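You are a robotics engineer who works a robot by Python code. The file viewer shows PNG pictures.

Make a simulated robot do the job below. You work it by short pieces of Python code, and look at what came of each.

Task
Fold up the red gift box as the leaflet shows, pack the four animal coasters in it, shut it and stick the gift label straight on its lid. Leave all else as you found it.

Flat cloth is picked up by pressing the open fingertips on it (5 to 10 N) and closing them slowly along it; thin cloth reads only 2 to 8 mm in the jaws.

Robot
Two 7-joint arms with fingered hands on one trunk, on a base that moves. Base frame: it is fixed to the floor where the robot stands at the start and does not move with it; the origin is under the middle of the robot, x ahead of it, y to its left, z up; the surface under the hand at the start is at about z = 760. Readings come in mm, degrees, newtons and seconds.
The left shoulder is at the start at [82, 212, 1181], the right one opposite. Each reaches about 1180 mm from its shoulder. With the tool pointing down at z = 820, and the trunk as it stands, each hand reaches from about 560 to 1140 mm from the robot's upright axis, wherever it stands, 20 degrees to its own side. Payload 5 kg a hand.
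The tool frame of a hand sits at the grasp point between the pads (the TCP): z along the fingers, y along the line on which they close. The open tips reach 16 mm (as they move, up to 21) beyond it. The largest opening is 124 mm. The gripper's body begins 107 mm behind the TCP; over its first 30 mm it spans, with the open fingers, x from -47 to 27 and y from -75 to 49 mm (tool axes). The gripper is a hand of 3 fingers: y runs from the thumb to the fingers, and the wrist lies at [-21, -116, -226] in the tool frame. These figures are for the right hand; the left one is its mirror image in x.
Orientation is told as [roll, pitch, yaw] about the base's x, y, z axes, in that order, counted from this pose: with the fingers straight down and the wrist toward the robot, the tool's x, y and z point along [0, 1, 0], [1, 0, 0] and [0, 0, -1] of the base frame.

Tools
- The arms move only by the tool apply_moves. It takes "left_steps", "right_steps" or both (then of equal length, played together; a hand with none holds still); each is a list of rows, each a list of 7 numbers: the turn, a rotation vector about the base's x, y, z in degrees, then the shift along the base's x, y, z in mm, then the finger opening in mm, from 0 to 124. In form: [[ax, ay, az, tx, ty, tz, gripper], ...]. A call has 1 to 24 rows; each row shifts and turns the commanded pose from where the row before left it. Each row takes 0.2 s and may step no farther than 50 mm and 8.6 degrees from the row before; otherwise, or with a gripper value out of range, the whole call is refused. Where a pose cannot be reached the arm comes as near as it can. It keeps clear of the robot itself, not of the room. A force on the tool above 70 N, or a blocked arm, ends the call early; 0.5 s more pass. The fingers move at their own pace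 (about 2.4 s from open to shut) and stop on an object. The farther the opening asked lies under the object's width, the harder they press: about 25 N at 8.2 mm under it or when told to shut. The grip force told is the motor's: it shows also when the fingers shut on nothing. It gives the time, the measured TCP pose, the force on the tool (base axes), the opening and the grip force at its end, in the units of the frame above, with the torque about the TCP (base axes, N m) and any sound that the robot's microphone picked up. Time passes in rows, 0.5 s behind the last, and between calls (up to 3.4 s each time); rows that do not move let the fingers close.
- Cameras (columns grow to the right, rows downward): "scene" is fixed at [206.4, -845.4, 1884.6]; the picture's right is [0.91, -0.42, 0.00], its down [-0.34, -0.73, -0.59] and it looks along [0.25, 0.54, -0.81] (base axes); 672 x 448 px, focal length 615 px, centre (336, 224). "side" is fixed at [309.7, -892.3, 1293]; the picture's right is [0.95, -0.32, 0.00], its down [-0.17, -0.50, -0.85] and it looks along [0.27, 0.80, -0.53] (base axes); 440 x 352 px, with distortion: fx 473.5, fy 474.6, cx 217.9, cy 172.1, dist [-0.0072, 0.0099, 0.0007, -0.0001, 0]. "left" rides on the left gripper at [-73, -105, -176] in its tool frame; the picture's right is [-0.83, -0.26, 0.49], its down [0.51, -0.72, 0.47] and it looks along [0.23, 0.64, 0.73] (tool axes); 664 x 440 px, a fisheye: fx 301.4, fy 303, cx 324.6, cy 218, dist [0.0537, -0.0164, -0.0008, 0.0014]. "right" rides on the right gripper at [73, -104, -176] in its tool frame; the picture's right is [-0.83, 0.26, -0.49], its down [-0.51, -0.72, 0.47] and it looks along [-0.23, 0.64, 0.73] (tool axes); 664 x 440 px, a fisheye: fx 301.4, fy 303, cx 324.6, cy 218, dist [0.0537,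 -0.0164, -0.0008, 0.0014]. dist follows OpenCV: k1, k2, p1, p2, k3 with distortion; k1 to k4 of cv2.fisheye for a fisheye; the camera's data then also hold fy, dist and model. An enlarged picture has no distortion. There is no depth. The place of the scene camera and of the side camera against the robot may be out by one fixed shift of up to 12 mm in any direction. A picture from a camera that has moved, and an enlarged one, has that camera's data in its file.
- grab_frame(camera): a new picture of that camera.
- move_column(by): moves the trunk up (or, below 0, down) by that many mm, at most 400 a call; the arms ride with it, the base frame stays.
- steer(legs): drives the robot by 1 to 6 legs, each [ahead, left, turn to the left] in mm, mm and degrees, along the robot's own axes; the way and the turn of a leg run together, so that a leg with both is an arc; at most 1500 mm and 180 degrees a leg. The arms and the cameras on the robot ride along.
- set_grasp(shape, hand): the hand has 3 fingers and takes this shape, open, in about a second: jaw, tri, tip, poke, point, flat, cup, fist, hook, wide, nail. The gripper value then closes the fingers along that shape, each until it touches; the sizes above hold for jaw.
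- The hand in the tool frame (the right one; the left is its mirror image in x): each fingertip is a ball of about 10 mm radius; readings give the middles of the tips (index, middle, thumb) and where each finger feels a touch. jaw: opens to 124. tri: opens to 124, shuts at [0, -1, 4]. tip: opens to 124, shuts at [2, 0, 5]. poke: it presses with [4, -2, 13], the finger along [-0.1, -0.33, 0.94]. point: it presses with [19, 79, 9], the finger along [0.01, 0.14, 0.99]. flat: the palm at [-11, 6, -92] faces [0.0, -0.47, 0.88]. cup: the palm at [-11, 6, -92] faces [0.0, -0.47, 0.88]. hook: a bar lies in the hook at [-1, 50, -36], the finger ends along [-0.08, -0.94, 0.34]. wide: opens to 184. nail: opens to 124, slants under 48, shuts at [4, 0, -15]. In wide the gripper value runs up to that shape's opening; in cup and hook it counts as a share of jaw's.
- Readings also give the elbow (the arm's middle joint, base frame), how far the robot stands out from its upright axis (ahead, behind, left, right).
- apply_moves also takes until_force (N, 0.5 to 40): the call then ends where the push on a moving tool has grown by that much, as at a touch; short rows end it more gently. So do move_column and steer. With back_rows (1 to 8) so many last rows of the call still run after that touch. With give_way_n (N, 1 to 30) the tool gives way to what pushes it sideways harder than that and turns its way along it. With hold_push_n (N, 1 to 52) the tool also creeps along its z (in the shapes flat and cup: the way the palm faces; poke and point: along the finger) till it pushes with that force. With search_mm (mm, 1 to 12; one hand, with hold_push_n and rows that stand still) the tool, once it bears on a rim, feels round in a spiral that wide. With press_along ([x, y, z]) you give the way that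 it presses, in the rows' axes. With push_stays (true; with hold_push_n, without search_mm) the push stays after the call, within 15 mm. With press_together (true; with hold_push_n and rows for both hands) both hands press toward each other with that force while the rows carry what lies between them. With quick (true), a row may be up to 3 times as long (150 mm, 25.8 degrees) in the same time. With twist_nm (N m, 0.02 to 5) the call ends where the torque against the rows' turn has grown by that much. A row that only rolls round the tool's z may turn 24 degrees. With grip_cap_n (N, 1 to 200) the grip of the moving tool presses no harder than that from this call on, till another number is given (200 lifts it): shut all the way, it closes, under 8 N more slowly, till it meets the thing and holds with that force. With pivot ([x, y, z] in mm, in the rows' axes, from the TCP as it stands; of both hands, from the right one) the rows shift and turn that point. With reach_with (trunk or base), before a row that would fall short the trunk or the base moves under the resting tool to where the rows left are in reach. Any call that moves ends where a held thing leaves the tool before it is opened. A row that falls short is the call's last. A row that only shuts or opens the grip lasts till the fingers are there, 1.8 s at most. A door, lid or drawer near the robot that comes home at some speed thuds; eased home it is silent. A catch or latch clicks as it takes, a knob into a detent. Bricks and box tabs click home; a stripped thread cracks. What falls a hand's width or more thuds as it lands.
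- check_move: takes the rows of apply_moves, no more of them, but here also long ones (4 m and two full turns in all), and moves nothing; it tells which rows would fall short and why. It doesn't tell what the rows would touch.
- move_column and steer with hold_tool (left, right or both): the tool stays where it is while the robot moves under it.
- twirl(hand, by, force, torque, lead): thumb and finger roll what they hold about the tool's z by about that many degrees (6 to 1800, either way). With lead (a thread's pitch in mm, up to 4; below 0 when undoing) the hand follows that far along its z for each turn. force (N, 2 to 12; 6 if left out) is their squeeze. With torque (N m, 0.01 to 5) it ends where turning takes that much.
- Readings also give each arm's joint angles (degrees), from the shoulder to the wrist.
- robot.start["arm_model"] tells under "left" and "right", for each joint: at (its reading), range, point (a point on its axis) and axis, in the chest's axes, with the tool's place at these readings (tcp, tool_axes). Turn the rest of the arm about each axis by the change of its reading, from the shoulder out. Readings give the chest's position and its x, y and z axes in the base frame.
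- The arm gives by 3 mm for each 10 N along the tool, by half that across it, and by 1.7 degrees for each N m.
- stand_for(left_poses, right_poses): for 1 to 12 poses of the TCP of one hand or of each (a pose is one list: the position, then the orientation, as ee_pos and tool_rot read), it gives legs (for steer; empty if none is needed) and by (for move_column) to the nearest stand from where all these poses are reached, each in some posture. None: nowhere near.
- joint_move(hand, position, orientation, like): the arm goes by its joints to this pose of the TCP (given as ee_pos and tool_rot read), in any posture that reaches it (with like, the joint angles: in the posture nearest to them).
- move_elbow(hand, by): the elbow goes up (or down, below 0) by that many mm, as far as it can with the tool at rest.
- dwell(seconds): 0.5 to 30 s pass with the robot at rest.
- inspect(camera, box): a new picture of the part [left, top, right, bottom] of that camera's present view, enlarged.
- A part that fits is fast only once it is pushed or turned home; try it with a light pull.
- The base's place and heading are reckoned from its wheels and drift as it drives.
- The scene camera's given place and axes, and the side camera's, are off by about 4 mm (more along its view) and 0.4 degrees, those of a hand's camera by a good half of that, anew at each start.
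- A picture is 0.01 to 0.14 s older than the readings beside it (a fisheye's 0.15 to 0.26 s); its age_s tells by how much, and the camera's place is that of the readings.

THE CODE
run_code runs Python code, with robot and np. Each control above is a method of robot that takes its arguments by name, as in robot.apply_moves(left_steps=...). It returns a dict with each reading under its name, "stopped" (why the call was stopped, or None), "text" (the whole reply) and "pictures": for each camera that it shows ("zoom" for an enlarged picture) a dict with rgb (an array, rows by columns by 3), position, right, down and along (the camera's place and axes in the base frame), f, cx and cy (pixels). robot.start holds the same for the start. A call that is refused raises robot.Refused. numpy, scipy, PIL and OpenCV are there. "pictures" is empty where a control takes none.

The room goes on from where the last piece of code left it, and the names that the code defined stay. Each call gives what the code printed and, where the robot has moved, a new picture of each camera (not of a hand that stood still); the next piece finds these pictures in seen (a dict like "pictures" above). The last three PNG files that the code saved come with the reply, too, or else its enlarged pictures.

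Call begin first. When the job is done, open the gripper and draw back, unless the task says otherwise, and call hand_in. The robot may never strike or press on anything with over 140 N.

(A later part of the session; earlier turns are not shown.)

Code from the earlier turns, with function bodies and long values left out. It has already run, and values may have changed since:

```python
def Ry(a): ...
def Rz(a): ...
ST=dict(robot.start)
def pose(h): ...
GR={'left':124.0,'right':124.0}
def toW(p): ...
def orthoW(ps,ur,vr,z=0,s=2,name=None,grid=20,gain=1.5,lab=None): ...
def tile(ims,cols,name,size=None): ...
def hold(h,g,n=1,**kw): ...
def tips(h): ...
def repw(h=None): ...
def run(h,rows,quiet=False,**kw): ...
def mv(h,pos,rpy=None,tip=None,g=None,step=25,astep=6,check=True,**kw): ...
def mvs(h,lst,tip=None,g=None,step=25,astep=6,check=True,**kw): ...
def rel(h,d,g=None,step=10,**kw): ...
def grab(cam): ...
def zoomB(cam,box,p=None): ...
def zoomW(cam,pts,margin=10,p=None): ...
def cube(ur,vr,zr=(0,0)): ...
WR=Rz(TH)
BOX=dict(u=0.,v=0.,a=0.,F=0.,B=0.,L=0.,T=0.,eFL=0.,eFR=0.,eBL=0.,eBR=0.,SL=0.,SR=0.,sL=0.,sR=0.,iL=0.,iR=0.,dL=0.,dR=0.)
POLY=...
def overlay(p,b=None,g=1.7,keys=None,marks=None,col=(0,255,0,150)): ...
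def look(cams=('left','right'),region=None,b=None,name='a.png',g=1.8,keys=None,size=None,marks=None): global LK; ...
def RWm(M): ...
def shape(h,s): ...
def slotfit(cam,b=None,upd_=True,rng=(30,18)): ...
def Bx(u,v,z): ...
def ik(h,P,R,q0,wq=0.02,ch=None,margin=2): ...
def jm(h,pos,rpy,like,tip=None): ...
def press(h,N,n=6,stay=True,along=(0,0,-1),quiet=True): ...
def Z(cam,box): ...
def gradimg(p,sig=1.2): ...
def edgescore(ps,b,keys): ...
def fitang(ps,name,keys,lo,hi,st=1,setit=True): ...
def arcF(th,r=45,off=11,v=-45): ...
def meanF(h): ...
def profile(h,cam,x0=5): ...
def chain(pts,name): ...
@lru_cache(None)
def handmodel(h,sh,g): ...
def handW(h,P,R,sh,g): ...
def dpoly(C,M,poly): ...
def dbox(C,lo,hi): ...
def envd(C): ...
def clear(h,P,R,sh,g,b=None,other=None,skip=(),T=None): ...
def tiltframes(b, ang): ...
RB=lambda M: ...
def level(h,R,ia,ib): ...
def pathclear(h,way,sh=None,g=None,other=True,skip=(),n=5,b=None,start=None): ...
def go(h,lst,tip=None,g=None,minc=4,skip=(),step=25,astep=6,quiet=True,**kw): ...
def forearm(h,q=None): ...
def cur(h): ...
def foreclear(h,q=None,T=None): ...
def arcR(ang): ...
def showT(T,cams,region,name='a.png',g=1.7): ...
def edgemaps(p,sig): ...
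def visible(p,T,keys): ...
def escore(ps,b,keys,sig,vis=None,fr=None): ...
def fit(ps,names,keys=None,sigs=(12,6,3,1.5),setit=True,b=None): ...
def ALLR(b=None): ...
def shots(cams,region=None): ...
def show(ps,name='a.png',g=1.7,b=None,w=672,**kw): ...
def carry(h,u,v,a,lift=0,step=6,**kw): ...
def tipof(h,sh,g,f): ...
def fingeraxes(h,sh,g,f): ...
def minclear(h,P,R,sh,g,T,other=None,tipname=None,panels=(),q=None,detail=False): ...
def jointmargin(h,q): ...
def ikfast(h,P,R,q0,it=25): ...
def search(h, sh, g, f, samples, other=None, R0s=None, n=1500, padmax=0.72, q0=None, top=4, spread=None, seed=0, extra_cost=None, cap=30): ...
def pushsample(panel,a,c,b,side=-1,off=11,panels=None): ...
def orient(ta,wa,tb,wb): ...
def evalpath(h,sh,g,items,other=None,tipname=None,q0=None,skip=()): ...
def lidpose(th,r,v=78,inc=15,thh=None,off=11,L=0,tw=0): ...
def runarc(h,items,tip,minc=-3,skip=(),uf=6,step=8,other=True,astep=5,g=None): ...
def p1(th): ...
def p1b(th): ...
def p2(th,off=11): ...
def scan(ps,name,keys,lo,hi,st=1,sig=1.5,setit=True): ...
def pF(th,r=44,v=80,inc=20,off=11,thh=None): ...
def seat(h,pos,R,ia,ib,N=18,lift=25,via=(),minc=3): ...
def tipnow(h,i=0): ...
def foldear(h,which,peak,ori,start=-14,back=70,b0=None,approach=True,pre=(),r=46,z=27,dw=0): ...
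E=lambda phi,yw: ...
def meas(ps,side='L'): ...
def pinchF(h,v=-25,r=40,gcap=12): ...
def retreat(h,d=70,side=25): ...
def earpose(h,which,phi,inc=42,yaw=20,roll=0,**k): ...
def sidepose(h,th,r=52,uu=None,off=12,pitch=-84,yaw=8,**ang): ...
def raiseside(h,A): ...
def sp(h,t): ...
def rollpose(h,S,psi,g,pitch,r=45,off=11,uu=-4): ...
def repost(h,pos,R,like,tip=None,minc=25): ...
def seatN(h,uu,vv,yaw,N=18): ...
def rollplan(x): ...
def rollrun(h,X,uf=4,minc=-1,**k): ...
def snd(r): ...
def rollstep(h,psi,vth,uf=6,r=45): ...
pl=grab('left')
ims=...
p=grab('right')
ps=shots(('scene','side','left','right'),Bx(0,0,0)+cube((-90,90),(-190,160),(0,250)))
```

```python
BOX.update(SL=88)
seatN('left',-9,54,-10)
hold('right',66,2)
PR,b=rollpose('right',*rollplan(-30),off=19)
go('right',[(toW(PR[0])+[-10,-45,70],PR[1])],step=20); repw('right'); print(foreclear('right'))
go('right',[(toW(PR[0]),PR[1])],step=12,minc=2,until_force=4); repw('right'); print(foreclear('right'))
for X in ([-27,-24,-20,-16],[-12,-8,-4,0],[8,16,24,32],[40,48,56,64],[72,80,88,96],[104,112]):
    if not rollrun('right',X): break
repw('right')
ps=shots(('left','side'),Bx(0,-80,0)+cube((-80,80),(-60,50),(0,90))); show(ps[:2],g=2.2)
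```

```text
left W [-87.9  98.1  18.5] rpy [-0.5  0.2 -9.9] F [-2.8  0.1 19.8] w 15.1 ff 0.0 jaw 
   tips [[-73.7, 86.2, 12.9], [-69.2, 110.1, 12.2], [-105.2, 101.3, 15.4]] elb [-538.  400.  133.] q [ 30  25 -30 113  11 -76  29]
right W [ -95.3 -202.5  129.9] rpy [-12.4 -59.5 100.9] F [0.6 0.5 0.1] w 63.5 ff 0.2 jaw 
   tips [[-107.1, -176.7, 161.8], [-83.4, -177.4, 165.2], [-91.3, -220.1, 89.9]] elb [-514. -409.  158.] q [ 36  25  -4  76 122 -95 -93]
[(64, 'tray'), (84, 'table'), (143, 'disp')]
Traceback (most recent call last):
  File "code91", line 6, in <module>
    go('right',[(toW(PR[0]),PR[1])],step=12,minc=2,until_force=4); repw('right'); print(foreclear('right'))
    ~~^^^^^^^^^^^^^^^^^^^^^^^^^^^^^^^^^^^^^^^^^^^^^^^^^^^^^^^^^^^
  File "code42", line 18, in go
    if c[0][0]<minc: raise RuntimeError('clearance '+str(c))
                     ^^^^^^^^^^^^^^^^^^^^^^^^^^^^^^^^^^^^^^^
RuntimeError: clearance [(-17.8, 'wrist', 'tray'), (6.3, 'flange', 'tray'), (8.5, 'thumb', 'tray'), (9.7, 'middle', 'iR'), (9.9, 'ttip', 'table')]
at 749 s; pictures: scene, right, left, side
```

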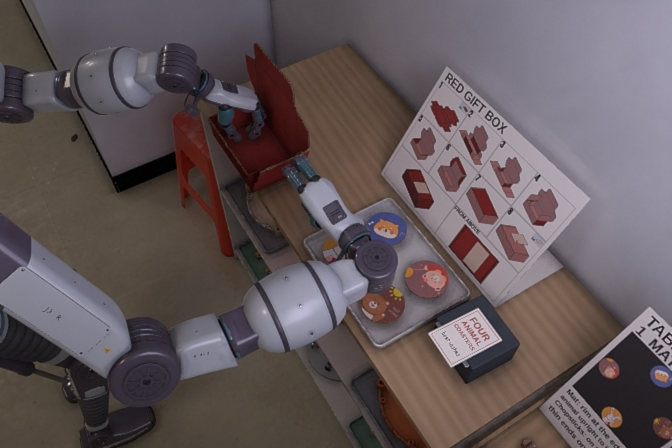

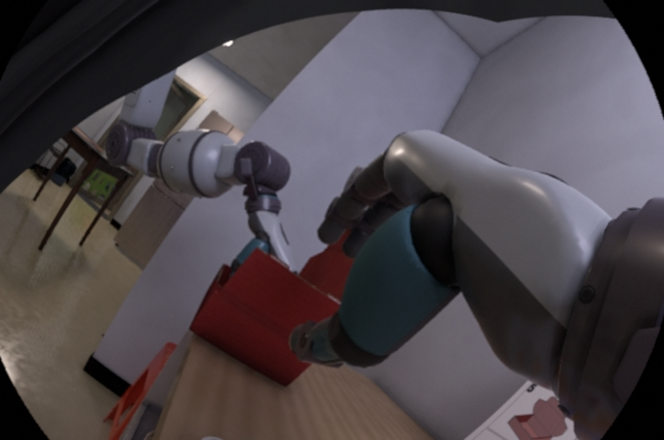

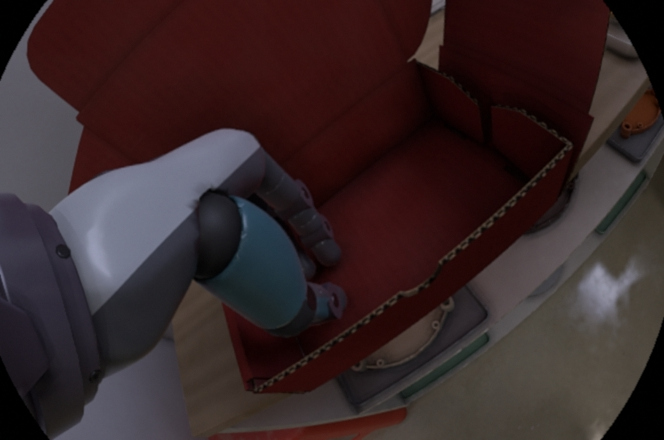

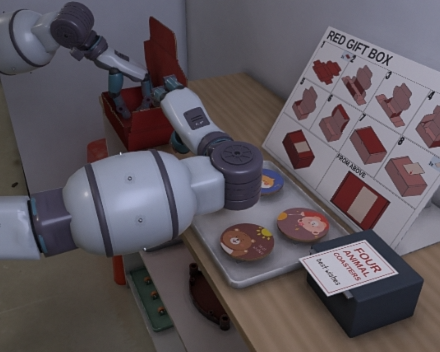

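```python
def rollplan(x):
    S=float(np.interp(x,[-30,0],[63,91])); psi=float(np.interp(x,[-30,-27,0,180],[0,0,24,180]))
    g=float(np.interp(psi,[30,60,90,120,150,180],[84,72,62,48,34,11])); pitch=float(np.interp(x,[-30,0,60,110,180],[-45,-40,-22,-3,0])); return S,psi,g,pitch
_rollpose=rollpose
def rollpose(h,S,psi,g,pitch,r=None,**k):
    return _rollpose(h,S,psi,g,pitch,r=float(np.interp(psi,[10,50],[52,45])) if r is None else r,**k)
q=ST['right_joint angles']; OTH=cur('left')
for x in(-30,-20,-10,0,30,60,90,112):
    S,psi,g,pitch=rollplan(x); PR,b=rollpose('right',S,psi,g,pitch); q,e=ikfast('right',*PR,q)
    print(x,round(psi),round(g),'e%.0f'%e,round(jointmargin('right',q)),clear('right',*PR,'jaw',g,b=b,other=OTH,skip=[('itip','iR'),('mtip','iR')])[:4],foreclear('right',q)[0])
```

```text
-30 0 84 e0 28 [(-1.0, 'middle', 'iR'), (0.5, 'index', 'iR'), (19.2, 'thumb', 'tray'), (21.6, 'ttip', 'table')] (70, 'tray')
-20 6 84 e0 31 [(2.5, 'middle', 'iR'), (3.4, 'index', 'iR'), (35.6, 'ttip', 'table'), (41.6, 'itip', 'sR')] (82, 'tray')
-10 15 84 e0 34 [(6.2, 'middle', 'iR'), (6.4, 'index', 'iR'), (40.5, 'itip', 'sR'), (42.5, 'mtip', 'sR')] (89, 'tray')
0 24 84 e0 36 [(9.1, 'index', 'iR'), (9.8, 'middle', 'iR'), (38.9, 'itip', 'sR'), (41.1, 'mtip', 'sR')] (92, 'tray')
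30 50 76 e0 40 [(10.6, 'index', 'iR'), (13.2, 'middle', 'iR'), (34.6, 'itip', 'sR'), (36.5, 'mtip', 'sR')] (112, 'tray')
60 76 67 e0 42 [(12.1, 'index', 'iR'), (16.3, 'middle', 'iR'), (24.0, 'ttip', 'eFR'), (24.5, 'ttip', 'SR')] (127, 'tray')
90 102 56 e0 42 [(12.4, 'ttip', 'eFR'), (13.4, 'ttip', 'SR'), (13.7, 'index', 'iR'), (15.0, 'ttip', 'sR')] (128, 'iR')
112 121 48 e0 40 [(5.7, 'ttip', 'eFR'), (7.2, 'ttip', 'SR'), (10.4, 'ttip', 'eBR'), (12.1, 'ttip', 'sR')] (118, 'iR')
at 749 s; pictures: none, as the robot has not moved
```

```python
PR,b=rollpose('right',*rollplan(-30),off=17)
go('right',[(toW(PR[0])+[-5,-30,50],PR[1])],step=15); hold('right',84,2)
go('right',[(toW(PR[0]),PR[1])],step=10,minc=2,until_force=4); repw('right'); print(foreclear('right'))
for X in ([-27,-24,-20,-16],[-12,-8,-4,0],[8,16,24,32],[40,48,56,64],[72,80,88,96],[104,112]):
    if not rollrun('right',X): break
repw('right')
ps=shots(('left','side'),Bx(0,-80,0)+cube((-80,80),(-60,50),(0,90))); show(ps[:2],g=2.2)
```

```text
right W [ -85.4 -171.6   67.9] rpy [ -8.4 -44.8  95.7] F [-0.  -0.3 -0.9] w 83.1 ff 0.1 jaw 
   tips [[-97.5, -132.3, 99.5], [-72.8, -130.7, 103.2], [-81.5, -207.0, 28.0]] elb [-516. -409.  155.] q [ 36  26  -9  78 109 -88 -93]
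[(66, 'tray'), (85, 'table'), (168, 'disp')]
x -16 F [-0.  -0.1 -0. ] other [ 1.5 -1.9 19. ] w 83.1 (25.3, 'thumb', 'tray')  {}
x 0 F [ 0.8 -1.8  0.6] other [ 3.2 -1.  17.8] w 83.9 (38.9, 'itip', 'sR')  {}
x 32 F [ 0.3 -1.4  1. ] other [ 2.2  0.1 17.9] w 75.4 (34.6, 'itip', 'sR')  {}
x 64 F [ 0.  -0.8  1.7] other [ 1.8 -1.6 17.5] w 65.8 (22.6, 'ttip', 'eFR')  {}
x 96 F [-0.   0.1  1.2] other [ 1.9 -0.2 17.8] w 54.4 (9.8, 'ttip', 'eFR')  {}
x 112 F [ 0.1 -0.7  1.7] other [ 1.5 -0.6 17.1] w 41.8 (5.7, 'ttip', 'eFR')  {}
right W [-87.9 -44.6  53.8] rpy [-6.  -3.1 90.8] F [-0.1 -0.6  0.6] w 41.8 ff 0.7 jaw 
   tips [[-95.2, -13.4, 49.2], [-71.7, -11.6, 52.5], [-87.5, -75.4, 49.2]] elb [-457. -400.  178.] q [ 45  26 -34  99  66 -79 -57]
at 769 s; pictures: scene, right, side, a.png
```

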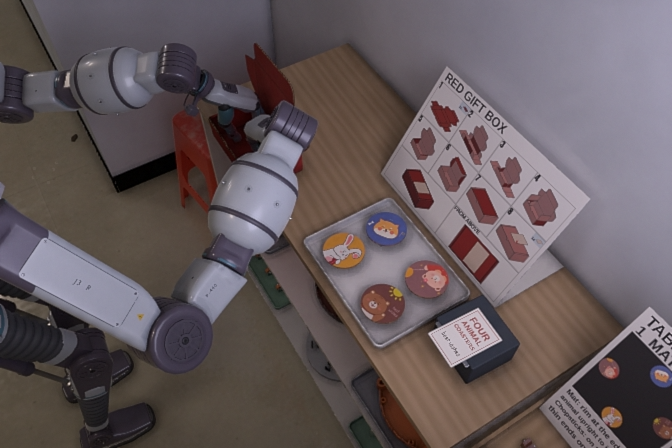

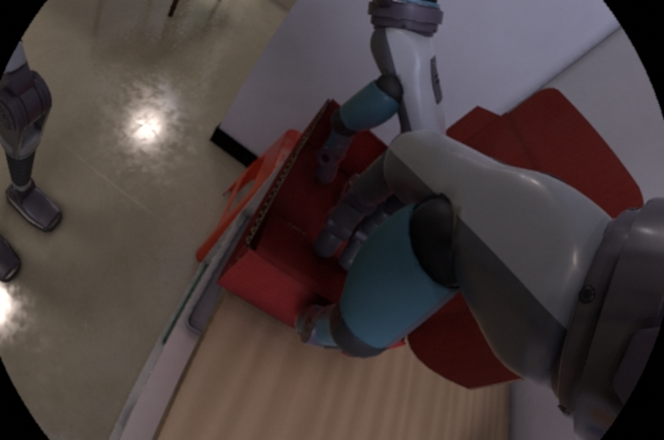

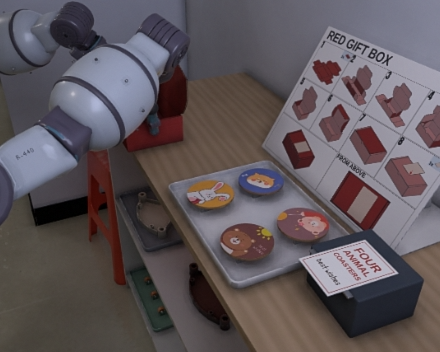

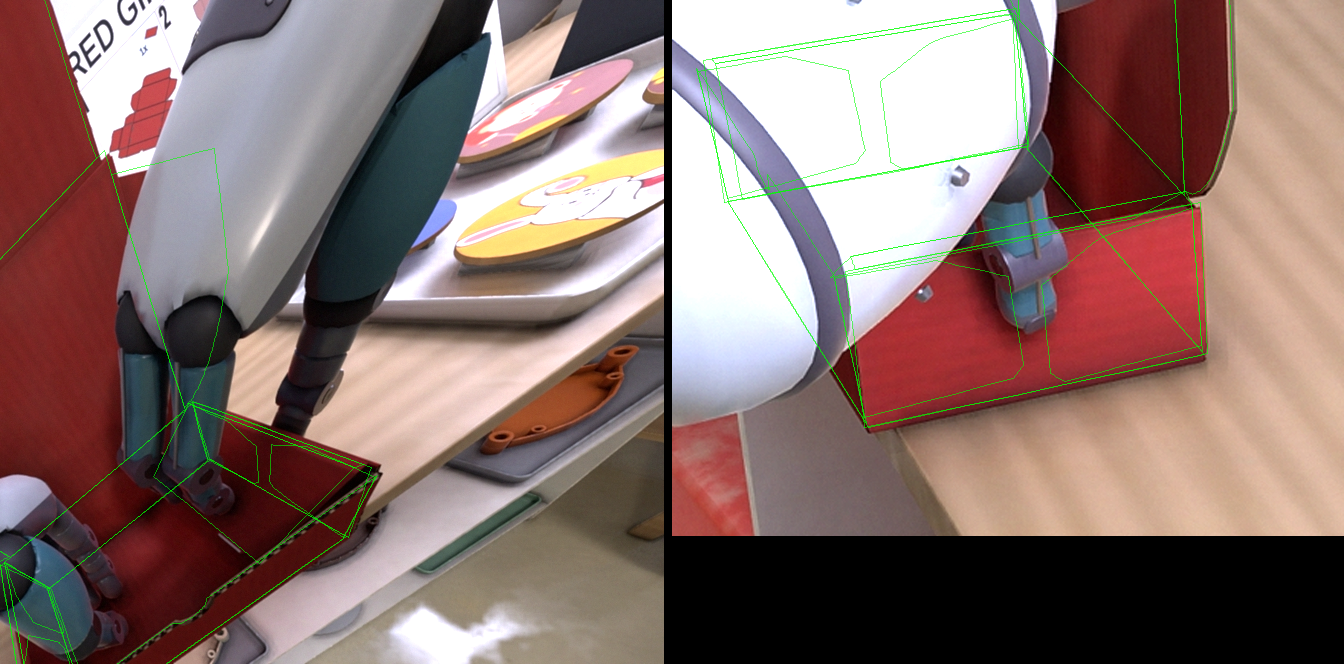

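```python
GR['right']=42.
ok=True
for psi in (138,150,159):
    if not rollstep('right',psi,-75.5): ok=False; break
if ok:
    rel('left',[0,0,9],step=3,quiet=True)
    hold('right',28,2); tz=tips('right')[:,2].mean(); rel('right',[0,1.5,17-tz],step=2,quiet=True,until_force=4); repw('right')
    for cap in (15,22,30):
        r=hold('right',0,6,grip_cap_n=cap); print(cap,'w',ST['right_gripper_width'],'ff',ST['right_finger_force'],'F',np.array(ST['right_force'])@WR,tips('right')[:,1:].round(1).tolist(),snd(r),r.get('heard'))
        if r.get('heard'): break
p=grab('left')
tile([overlay(zoomW('left',Bx(-35,-85,0)+cube((-30,25),(-20,20),(0,25)),3,p),False,3.2),overlay(zoomW('left',Bx(0,-80,0)+cube((-80,80),(-50,60),(0,90)),3,p),False,2.2)],2,'a.png',(600,600))
```

```text
138 g 36.9 w 35.5 ff 1.5 F [ 0.6 -3.2  3. ] [[-20.7, 40.9], [-19.8, 42.4], [-74.3, 41.1]]  {'left_touch': [[-13.2, 18.9, 16.1], None, [-3.7, -21.9, 16.0]]}
150 g 30.6 w 30.9 ff 2.4 F [-0.7 -3.1  1.8] [[-25.8, 32.9], [-27.4, 34.7], [-74.7, 33.1]]  {'left_touch': [[-13.3, 16.1, 15.7], None, [-5.7, -23.4, 15.5]]}
159 g 25.0 w 28.1 ff 5.6 F [-0.  -2.7  3.1] [[-29.1, 25.1], [-29.1, 29.5], [-75.4, 27.0]]  {'left_touch': [[-14.1, 18.5, 16.0], None, [-5.7, -21.6, 15.8]]}
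right W [-87.3 -50.8  22. ] rpy [-6.3 -2.3 90.4] F [0.6 0.1 1. ] w 26.8 ff 0.0 jaw 
   tips [[-96.0, -26.6, 17.0], [-71.3, -28.4, 20.3], [-86.6, -75.6, 16.1]] elb [-465. -398.  176.] q [ 43  26 -34  97  65 -76 -59]
15 w 23.2 ff 15.3 F [-1.2 -1.8  0.6] [[-28.9, 14.7], [-30.3, 19.2], [-71.0, 17.9]] {'left_touch': [None, None, [-4.0, -23.6, 16.9]]} None
22 w 21.5 ff 22.1 F [ 0.5 -2.  -0.8] [[-31.2, 16.2], [-32.2, 19.8], [-68.6, 17.6]] {'left_touch': [None, None, [-6.7, -22.3, 16.1]]} None
30 w 12.3 ff 24.8 F [-0.1 -0.5 -0.1] [[-37.9, 16.7], [-37.1, 19.3], [-61.0, 17.7]] {'left_touch': [[-14.3, 16.3, 16.6], None, [-5.6, -23.3, 15.9]]} None
at 786 s; pictures: scene, right, side, a.png
```

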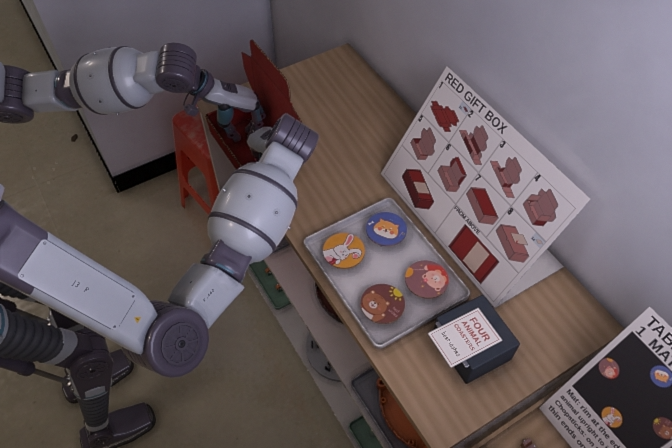

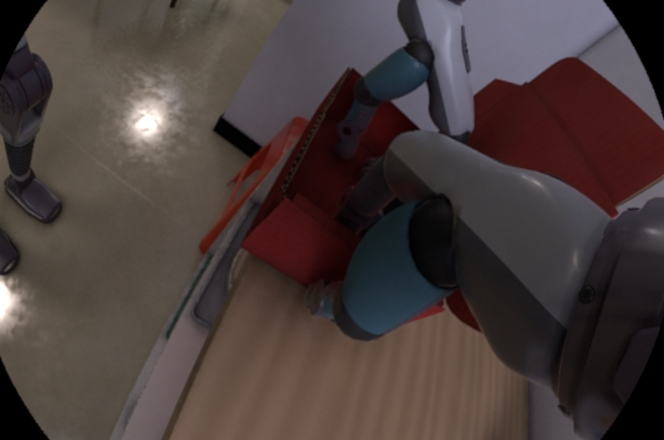

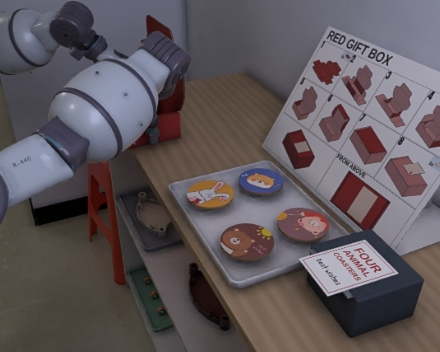

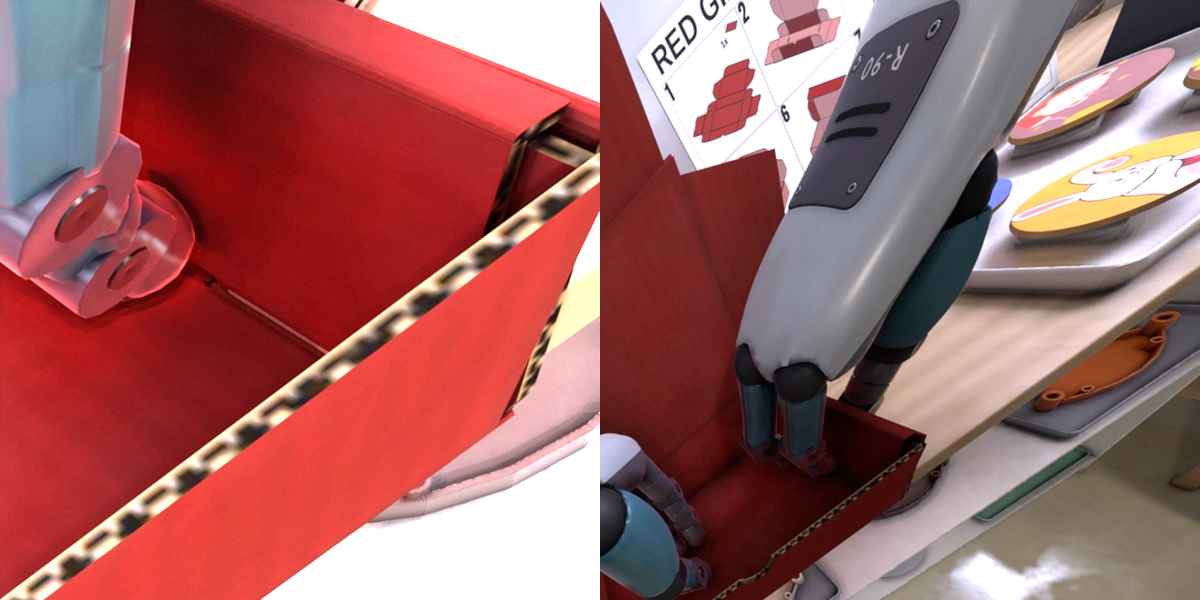

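```python
import inspect as _i
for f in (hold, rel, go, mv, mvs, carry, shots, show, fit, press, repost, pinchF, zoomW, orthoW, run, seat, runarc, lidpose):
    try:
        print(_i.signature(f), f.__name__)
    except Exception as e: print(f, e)
print(BOX, GR)
print(pose('left'), pose('right'))
```

```text
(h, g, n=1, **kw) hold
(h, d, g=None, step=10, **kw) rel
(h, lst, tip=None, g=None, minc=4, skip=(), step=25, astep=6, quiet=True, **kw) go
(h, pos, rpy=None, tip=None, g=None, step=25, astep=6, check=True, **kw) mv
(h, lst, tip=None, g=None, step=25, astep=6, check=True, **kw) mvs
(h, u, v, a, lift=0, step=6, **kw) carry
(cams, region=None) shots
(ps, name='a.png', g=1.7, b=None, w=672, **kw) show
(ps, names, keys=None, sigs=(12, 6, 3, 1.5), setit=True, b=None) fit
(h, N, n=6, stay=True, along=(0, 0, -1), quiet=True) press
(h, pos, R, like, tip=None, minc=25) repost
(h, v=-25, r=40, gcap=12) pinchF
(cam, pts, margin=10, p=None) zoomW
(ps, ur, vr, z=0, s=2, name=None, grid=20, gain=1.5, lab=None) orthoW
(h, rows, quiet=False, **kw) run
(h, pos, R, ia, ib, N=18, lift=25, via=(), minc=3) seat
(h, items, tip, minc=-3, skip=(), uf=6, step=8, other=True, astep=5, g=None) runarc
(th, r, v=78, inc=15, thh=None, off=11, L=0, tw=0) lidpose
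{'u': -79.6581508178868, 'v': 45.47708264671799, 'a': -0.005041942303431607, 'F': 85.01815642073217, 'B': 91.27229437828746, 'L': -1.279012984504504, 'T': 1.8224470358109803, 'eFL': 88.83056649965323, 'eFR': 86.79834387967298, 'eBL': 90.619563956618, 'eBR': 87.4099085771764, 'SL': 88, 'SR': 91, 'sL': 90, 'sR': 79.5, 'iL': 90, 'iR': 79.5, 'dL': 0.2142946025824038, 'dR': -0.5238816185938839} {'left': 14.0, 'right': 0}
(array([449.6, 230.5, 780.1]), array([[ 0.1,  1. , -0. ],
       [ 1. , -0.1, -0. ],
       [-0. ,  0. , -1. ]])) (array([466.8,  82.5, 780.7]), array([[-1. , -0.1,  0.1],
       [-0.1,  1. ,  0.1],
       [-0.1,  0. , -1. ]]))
at 786 s; pictures: none, as the robot has not moved
```

```python
r=hold('right',30,8)
print(snd(r) if r is not None else None)
BOX.update(v=57,SR=88,sR=90,iR=90)
ps=shots(['scene','side','right','left'])
show(ps)
```

```text
{'left_touch': [[-14.3, 17.1, 15.6], None, [-5.3, -22.1, 15.9]], 'heard': 'click, click, click, click'}
at 789 s; pictures: scene, right, side, a.png
```

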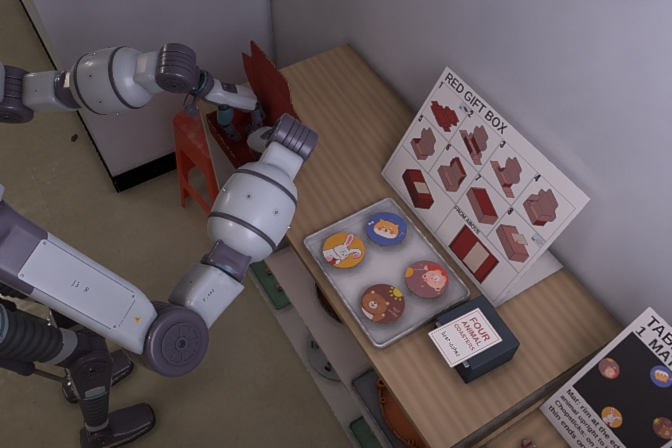

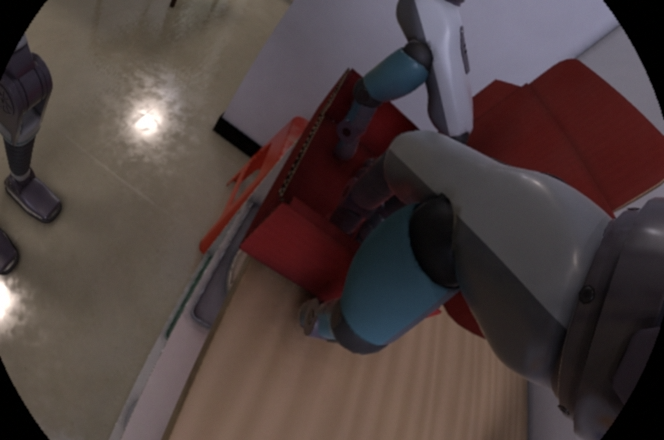

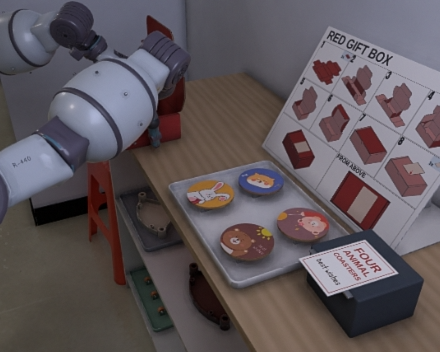

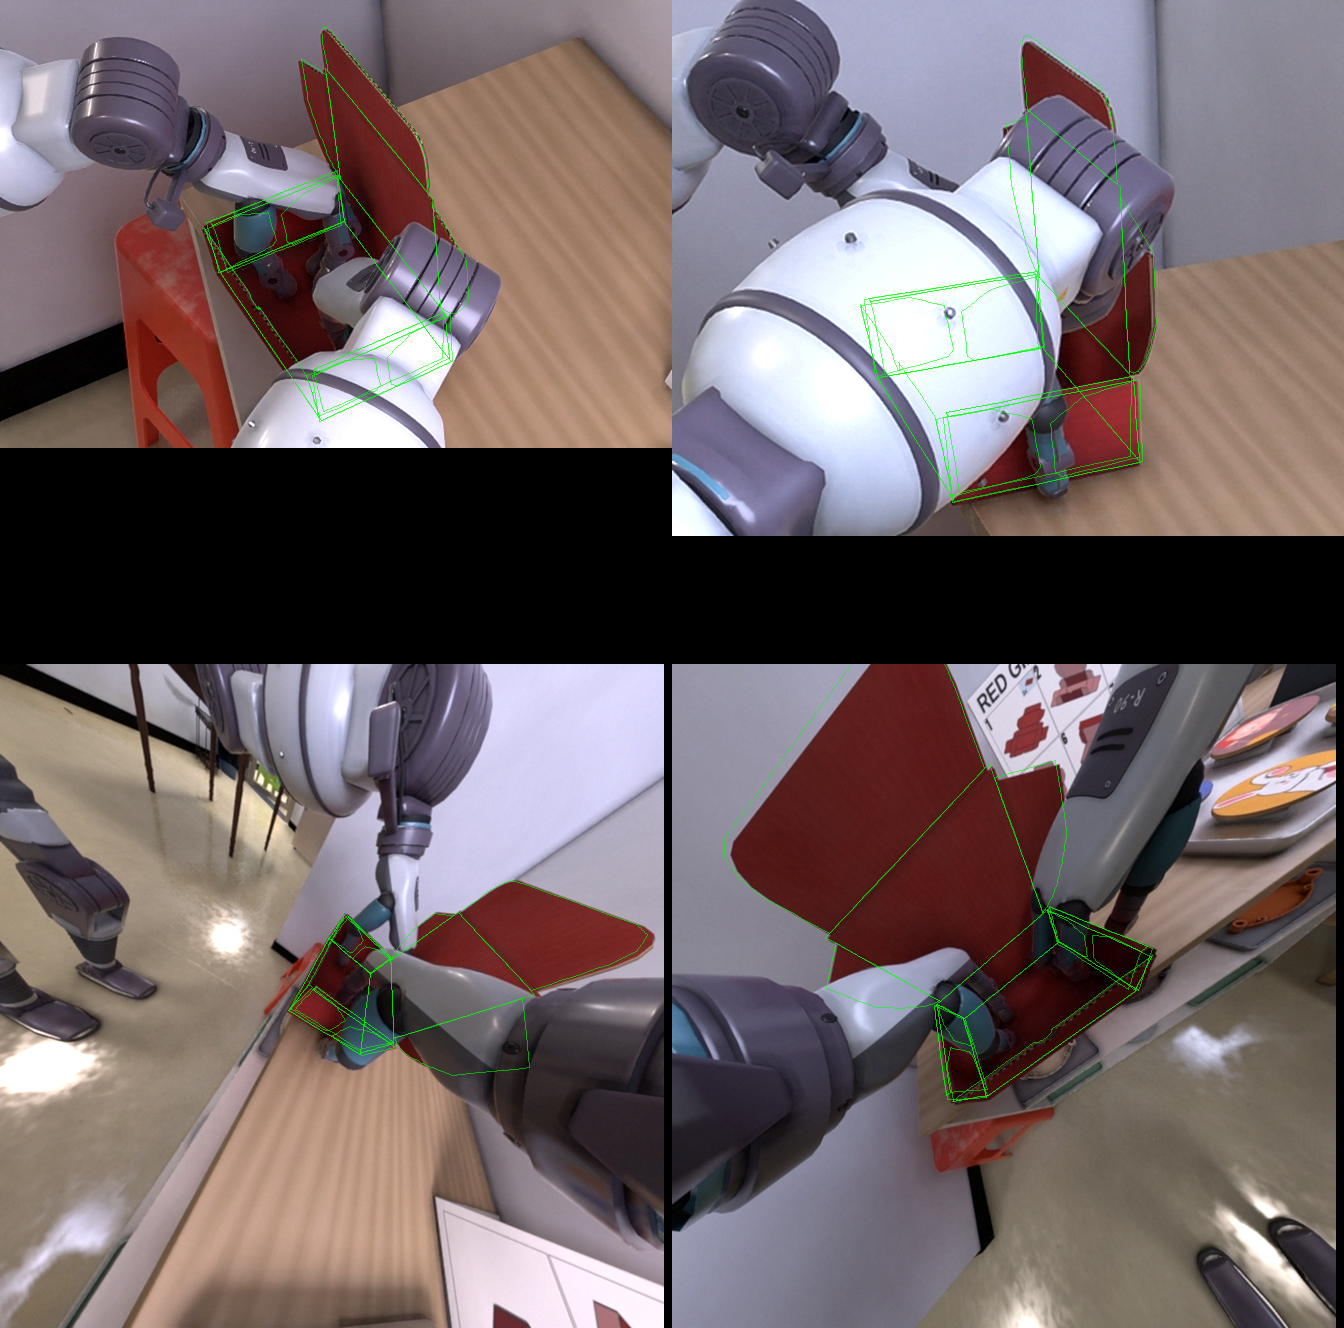

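```python
pts=[Bx(u,v,z) for u in(-67,67) for v in(-112,-80) for z in (0,66)]
p=zoomW('left',pts,margin=10)
p2=zoomW('right',pts,margin=10)
pts=[Bx(u,v,z) for u in(-67,67) for v in(112,80) for z in (0,66)]
p3=zoomW('scene',pts,margin=10)
p4=zoomW('right',pts,margin=10)
show([p,p2,p3,p4],b=False,g=2.2)
print(tips('right'))
```

```text
[[-94.  -25.3  18. ]
 [-70.8 -25.1  19.6]
 [-85.9 -75.6  19. ]]
at 789 s; pictures: a.png
```

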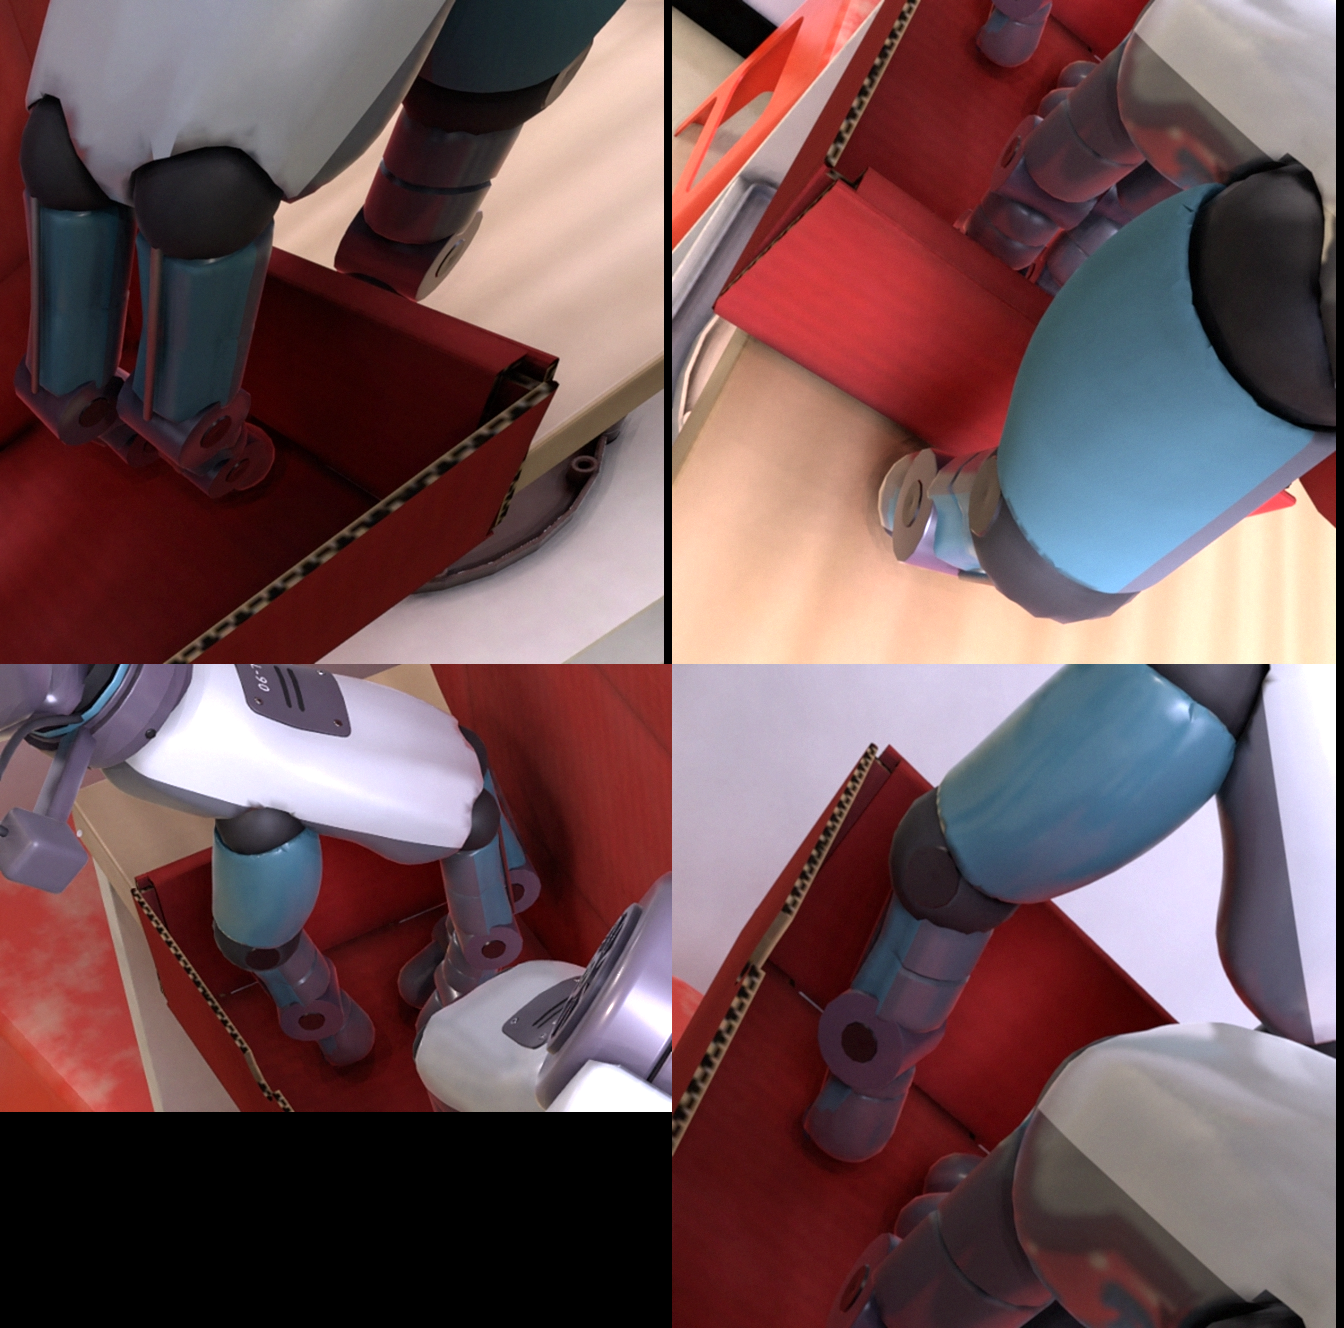

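```python
print(clear('left',*pose('left'),'jaw',14))
r=rel('left',WR@np.array([-6,0,40.]),step=10) if False else None
P,R=pose('left'); print(toW(P))
import dis
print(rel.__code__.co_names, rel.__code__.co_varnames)
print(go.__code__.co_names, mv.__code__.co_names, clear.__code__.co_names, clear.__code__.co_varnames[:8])
print(cur('left'))
print({k:np.round(v,1).tolist() for k,v in POLY.items() if k in('L','T','dL','dR','F','B')})
p=zoomB('scene',[380,60,600,310])
show([p],b=False,g=1.2,w=1000)
```

```text
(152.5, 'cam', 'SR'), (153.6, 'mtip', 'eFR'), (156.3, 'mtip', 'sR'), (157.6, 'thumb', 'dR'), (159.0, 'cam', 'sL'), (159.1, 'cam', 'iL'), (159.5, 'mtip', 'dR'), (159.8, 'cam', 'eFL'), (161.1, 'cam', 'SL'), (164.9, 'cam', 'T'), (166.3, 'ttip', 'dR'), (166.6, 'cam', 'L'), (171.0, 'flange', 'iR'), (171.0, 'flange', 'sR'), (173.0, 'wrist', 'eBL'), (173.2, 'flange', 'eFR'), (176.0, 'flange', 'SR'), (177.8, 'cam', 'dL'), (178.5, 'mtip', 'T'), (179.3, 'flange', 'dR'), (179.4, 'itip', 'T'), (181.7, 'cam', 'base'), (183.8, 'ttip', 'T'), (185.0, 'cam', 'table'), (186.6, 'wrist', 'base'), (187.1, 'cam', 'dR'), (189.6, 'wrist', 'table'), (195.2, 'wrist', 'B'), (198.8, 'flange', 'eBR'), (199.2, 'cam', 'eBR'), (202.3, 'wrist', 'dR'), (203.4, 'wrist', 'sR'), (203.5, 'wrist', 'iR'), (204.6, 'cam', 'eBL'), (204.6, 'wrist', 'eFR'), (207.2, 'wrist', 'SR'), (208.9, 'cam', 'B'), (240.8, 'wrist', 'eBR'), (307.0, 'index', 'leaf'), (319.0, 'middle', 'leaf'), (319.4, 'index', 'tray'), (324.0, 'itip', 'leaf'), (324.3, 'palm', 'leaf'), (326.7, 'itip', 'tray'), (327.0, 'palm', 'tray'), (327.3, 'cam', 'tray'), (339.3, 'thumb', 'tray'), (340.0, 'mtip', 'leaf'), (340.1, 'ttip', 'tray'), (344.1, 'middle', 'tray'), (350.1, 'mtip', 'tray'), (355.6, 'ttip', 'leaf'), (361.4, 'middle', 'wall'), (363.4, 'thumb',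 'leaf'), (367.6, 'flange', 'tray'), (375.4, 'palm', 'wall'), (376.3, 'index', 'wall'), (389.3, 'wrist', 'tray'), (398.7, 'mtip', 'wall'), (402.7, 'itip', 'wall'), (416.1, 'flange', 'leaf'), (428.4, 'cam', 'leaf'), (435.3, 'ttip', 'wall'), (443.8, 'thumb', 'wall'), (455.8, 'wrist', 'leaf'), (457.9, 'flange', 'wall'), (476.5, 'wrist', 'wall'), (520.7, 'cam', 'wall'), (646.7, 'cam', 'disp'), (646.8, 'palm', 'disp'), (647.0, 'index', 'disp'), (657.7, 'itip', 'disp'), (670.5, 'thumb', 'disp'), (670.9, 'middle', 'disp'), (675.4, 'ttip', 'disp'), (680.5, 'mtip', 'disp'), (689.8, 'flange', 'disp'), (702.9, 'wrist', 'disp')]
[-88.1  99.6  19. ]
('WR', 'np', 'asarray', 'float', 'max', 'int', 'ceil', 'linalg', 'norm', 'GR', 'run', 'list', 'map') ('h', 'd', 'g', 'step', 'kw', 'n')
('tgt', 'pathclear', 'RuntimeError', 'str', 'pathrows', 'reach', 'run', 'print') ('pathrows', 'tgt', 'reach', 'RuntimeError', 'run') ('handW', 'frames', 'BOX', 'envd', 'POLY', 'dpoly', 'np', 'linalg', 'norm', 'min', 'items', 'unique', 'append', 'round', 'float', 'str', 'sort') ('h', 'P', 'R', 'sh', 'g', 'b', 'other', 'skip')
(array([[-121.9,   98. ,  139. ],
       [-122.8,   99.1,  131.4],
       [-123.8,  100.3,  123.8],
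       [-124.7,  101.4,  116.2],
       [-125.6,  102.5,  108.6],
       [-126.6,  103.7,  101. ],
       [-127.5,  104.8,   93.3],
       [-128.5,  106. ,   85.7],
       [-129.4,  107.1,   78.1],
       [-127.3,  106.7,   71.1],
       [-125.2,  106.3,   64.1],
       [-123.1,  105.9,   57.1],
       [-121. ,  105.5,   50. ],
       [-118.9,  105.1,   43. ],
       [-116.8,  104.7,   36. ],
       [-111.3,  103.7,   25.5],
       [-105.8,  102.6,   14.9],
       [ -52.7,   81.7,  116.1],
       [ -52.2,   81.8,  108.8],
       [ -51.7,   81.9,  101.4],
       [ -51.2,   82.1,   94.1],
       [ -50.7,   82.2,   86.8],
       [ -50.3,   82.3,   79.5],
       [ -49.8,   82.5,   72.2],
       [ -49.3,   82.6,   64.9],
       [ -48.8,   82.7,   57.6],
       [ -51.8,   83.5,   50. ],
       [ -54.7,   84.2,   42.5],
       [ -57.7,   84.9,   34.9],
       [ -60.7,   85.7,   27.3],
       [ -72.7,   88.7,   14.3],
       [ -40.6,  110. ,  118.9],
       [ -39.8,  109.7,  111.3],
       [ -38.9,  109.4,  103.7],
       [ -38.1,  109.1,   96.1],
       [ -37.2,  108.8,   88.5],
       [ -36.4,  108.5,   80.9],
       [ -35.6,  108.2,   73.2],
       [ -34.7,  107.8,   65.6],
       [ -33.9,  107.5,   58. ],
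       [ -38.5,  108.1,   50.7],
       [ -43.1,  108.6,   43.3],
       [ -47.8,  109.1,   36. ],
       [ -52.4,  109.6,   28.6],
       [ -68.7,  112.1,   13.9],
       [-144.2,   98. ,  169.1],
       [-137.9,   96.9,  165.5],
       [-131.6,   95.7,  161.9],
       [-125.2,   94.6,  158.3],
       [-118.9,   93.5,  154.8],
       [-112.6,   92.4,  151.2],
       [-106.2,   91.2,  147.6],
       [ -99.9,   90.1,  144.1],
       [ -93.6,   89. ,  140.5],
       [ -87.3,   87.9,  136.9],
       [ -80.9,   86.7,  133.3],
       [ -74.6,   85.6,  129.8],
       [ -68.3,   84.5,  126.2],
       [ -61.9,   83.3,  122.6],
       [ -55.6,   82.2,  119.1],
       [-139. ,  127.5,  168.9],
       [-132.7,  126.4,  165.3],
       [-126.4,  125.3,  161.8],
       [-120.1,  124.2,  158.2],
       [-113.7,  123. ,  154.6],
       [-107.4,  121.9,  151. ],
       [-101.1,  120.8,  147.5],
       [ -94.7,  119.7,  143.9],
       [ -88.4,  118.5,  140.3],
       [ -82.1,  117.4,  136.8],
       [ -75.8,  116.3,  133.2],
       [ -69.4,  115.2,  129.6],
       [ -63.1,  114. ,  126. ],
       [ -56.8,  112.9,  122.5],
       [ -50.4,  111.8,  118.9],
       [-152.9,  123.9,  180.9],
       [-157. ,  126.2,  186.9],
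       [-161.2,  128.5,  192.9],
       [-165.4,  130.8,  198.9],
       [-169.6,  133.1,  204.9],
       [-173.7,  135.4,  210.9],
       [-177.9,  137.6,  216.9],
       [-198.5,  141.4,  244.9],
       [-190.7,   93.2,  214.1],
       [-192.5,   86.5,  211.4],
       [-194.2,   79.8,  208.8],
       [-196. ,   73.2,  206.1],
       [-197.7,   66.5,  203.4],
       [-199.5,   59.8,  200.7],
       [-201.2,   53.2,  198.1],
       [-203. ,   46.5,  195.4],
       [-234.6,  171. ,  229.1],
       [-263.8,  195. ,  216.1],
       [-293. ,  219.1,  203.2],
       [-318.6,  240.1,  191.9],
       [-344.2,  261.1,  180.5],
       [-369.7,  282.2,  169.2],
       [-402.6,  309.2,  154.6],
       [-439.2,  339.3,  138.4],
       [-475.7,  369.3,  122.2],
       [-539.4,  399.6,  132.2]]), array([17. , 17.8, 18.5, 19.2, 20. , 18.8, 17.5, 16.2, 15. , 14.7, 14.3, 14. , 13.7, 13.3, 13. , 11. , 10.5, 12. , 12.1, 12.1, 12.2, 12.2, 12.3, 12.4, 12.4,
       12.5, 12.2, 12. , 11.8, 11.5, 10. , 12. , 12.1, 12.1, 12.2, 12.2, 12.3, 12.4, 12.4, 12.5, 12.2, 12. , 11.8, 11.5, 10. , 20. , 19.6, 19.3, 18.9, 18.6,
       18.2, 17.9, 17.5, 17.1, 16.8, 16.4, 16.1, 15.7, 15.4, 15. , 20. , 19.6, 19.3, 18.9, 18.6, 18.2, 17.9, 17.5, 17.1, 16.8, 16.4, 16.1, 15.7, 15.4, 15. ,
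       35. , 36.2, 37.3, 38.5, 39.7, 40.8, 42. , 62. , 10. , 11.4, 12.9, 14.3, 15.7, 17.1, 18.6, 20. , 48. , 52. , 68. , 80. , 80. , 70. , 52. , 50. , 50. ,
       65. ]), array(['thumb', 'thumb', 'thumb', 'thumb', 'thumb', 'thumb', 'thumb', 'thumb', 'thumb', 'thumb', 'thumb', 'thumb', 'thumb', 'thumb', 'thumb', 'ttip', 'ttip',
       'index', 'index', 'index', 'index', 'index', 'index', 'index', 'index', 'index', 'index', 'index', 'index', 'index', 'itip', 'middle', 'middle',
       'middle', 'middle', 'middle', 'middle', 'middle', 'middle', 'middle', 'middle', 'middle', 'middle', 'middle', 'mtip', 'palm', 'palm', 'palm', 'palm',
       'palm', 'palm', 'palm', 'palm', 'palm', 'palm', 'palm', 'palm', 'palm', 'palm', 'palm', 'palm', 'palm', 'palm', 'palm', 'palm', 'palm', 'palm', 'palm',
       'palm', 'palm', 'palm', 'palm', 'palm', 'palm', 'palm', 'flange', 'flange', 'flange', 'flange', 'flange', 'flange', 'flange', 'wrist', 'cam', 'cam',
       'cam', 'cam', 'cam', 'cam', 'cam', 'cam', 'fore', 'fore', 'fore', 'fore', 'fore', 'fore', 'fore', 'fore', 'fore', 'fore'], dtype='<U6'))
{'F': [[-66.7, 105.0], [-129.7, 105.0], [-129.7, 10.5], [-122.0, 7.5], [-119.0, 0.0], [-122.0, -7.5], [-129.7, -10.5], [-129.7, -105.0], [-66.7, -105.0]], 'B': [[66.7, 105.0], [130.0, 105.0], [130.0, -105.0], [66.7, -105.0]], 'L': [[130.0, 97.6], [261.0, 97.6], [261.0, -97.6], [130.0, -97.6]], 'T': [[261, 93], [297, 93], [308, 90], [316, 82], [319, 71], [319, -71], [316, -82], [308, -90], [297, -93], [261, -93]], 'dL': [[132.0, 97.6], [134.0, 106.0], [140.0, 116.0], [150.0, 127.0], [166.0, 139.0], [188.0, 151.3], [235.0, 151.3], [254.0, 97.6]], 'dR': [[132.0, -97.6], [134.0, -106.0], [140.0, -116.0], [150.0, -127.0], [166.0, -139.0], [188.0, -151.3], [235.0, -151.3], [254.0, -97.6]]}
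at 789 s; pictures: a.png
```

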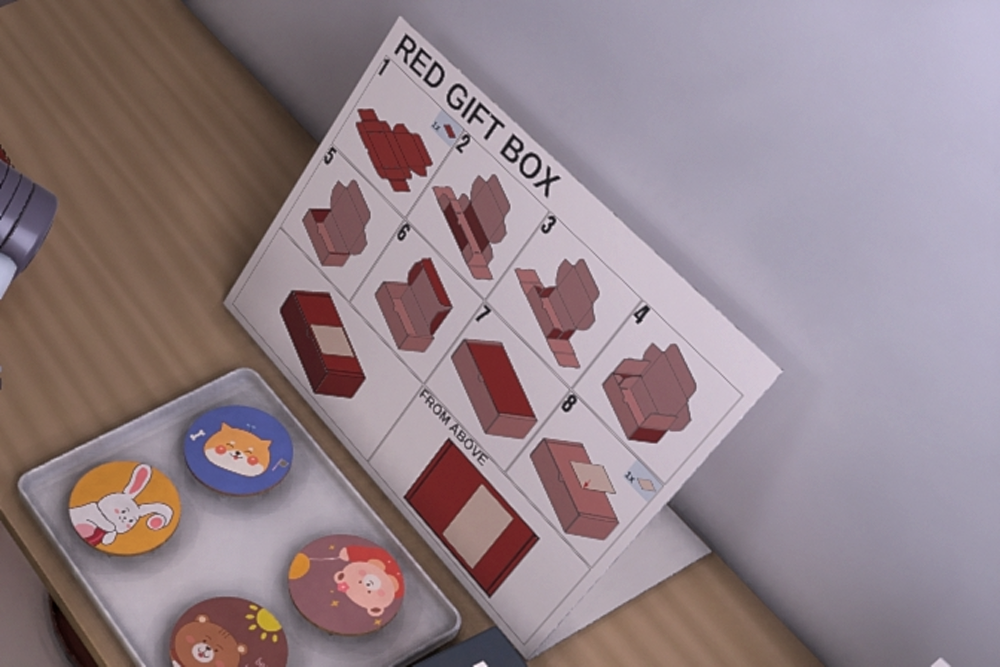

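```python
rel('left',[-2,0,70],step=15,quiet=True)
rel('left',[-50,30,60],step=25,quiet=True)
ps=shots(['scene','side','left'])
print(fit(ps,['base','F','B','L','T','dL','dR','SL','SR'],keys=['u','v','a'],sigs=(4,2,1.5)))
print({k:round(v,1) for k,v in BOX.items()})
print(tips('right'))
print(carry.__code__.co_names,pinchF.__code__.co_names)
show(ps)
```

```text
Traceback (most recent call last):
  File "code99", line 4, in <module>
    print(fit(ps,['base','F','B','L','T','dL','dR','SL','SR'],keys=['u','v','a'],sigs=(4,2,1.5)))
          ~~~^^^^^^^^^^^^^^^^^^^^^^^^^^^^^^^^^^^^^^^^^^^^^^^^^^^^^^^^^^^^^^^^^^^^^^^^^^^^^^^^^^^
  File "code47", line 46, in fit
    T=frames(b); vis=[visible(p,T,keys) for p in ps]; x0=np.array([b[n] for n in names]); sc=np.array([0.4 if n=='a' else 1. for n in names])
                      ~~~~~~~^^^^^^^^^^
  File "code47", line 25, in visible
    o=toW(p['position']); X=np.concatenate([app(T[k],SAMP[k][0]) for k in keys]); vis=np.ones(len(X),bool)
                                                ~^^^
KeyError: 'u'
at 793 s; pictures: scene, left, side, a.png
```

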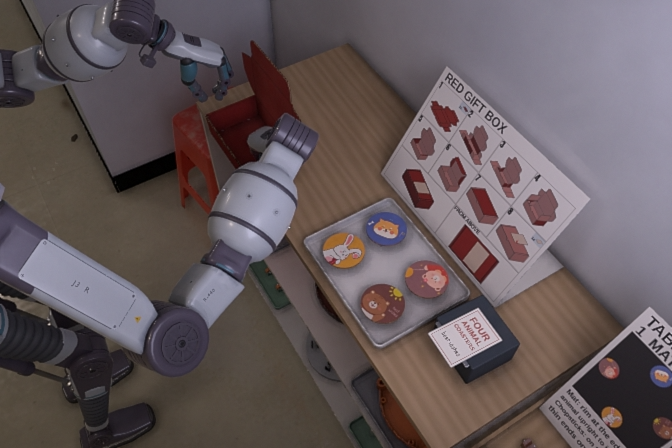

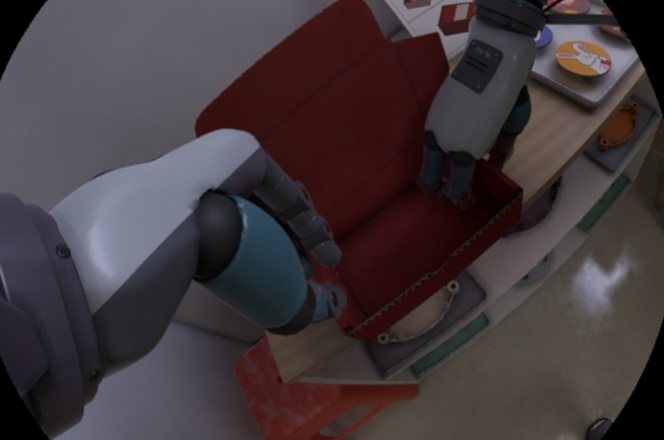

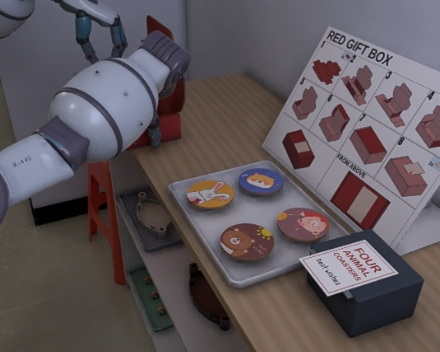

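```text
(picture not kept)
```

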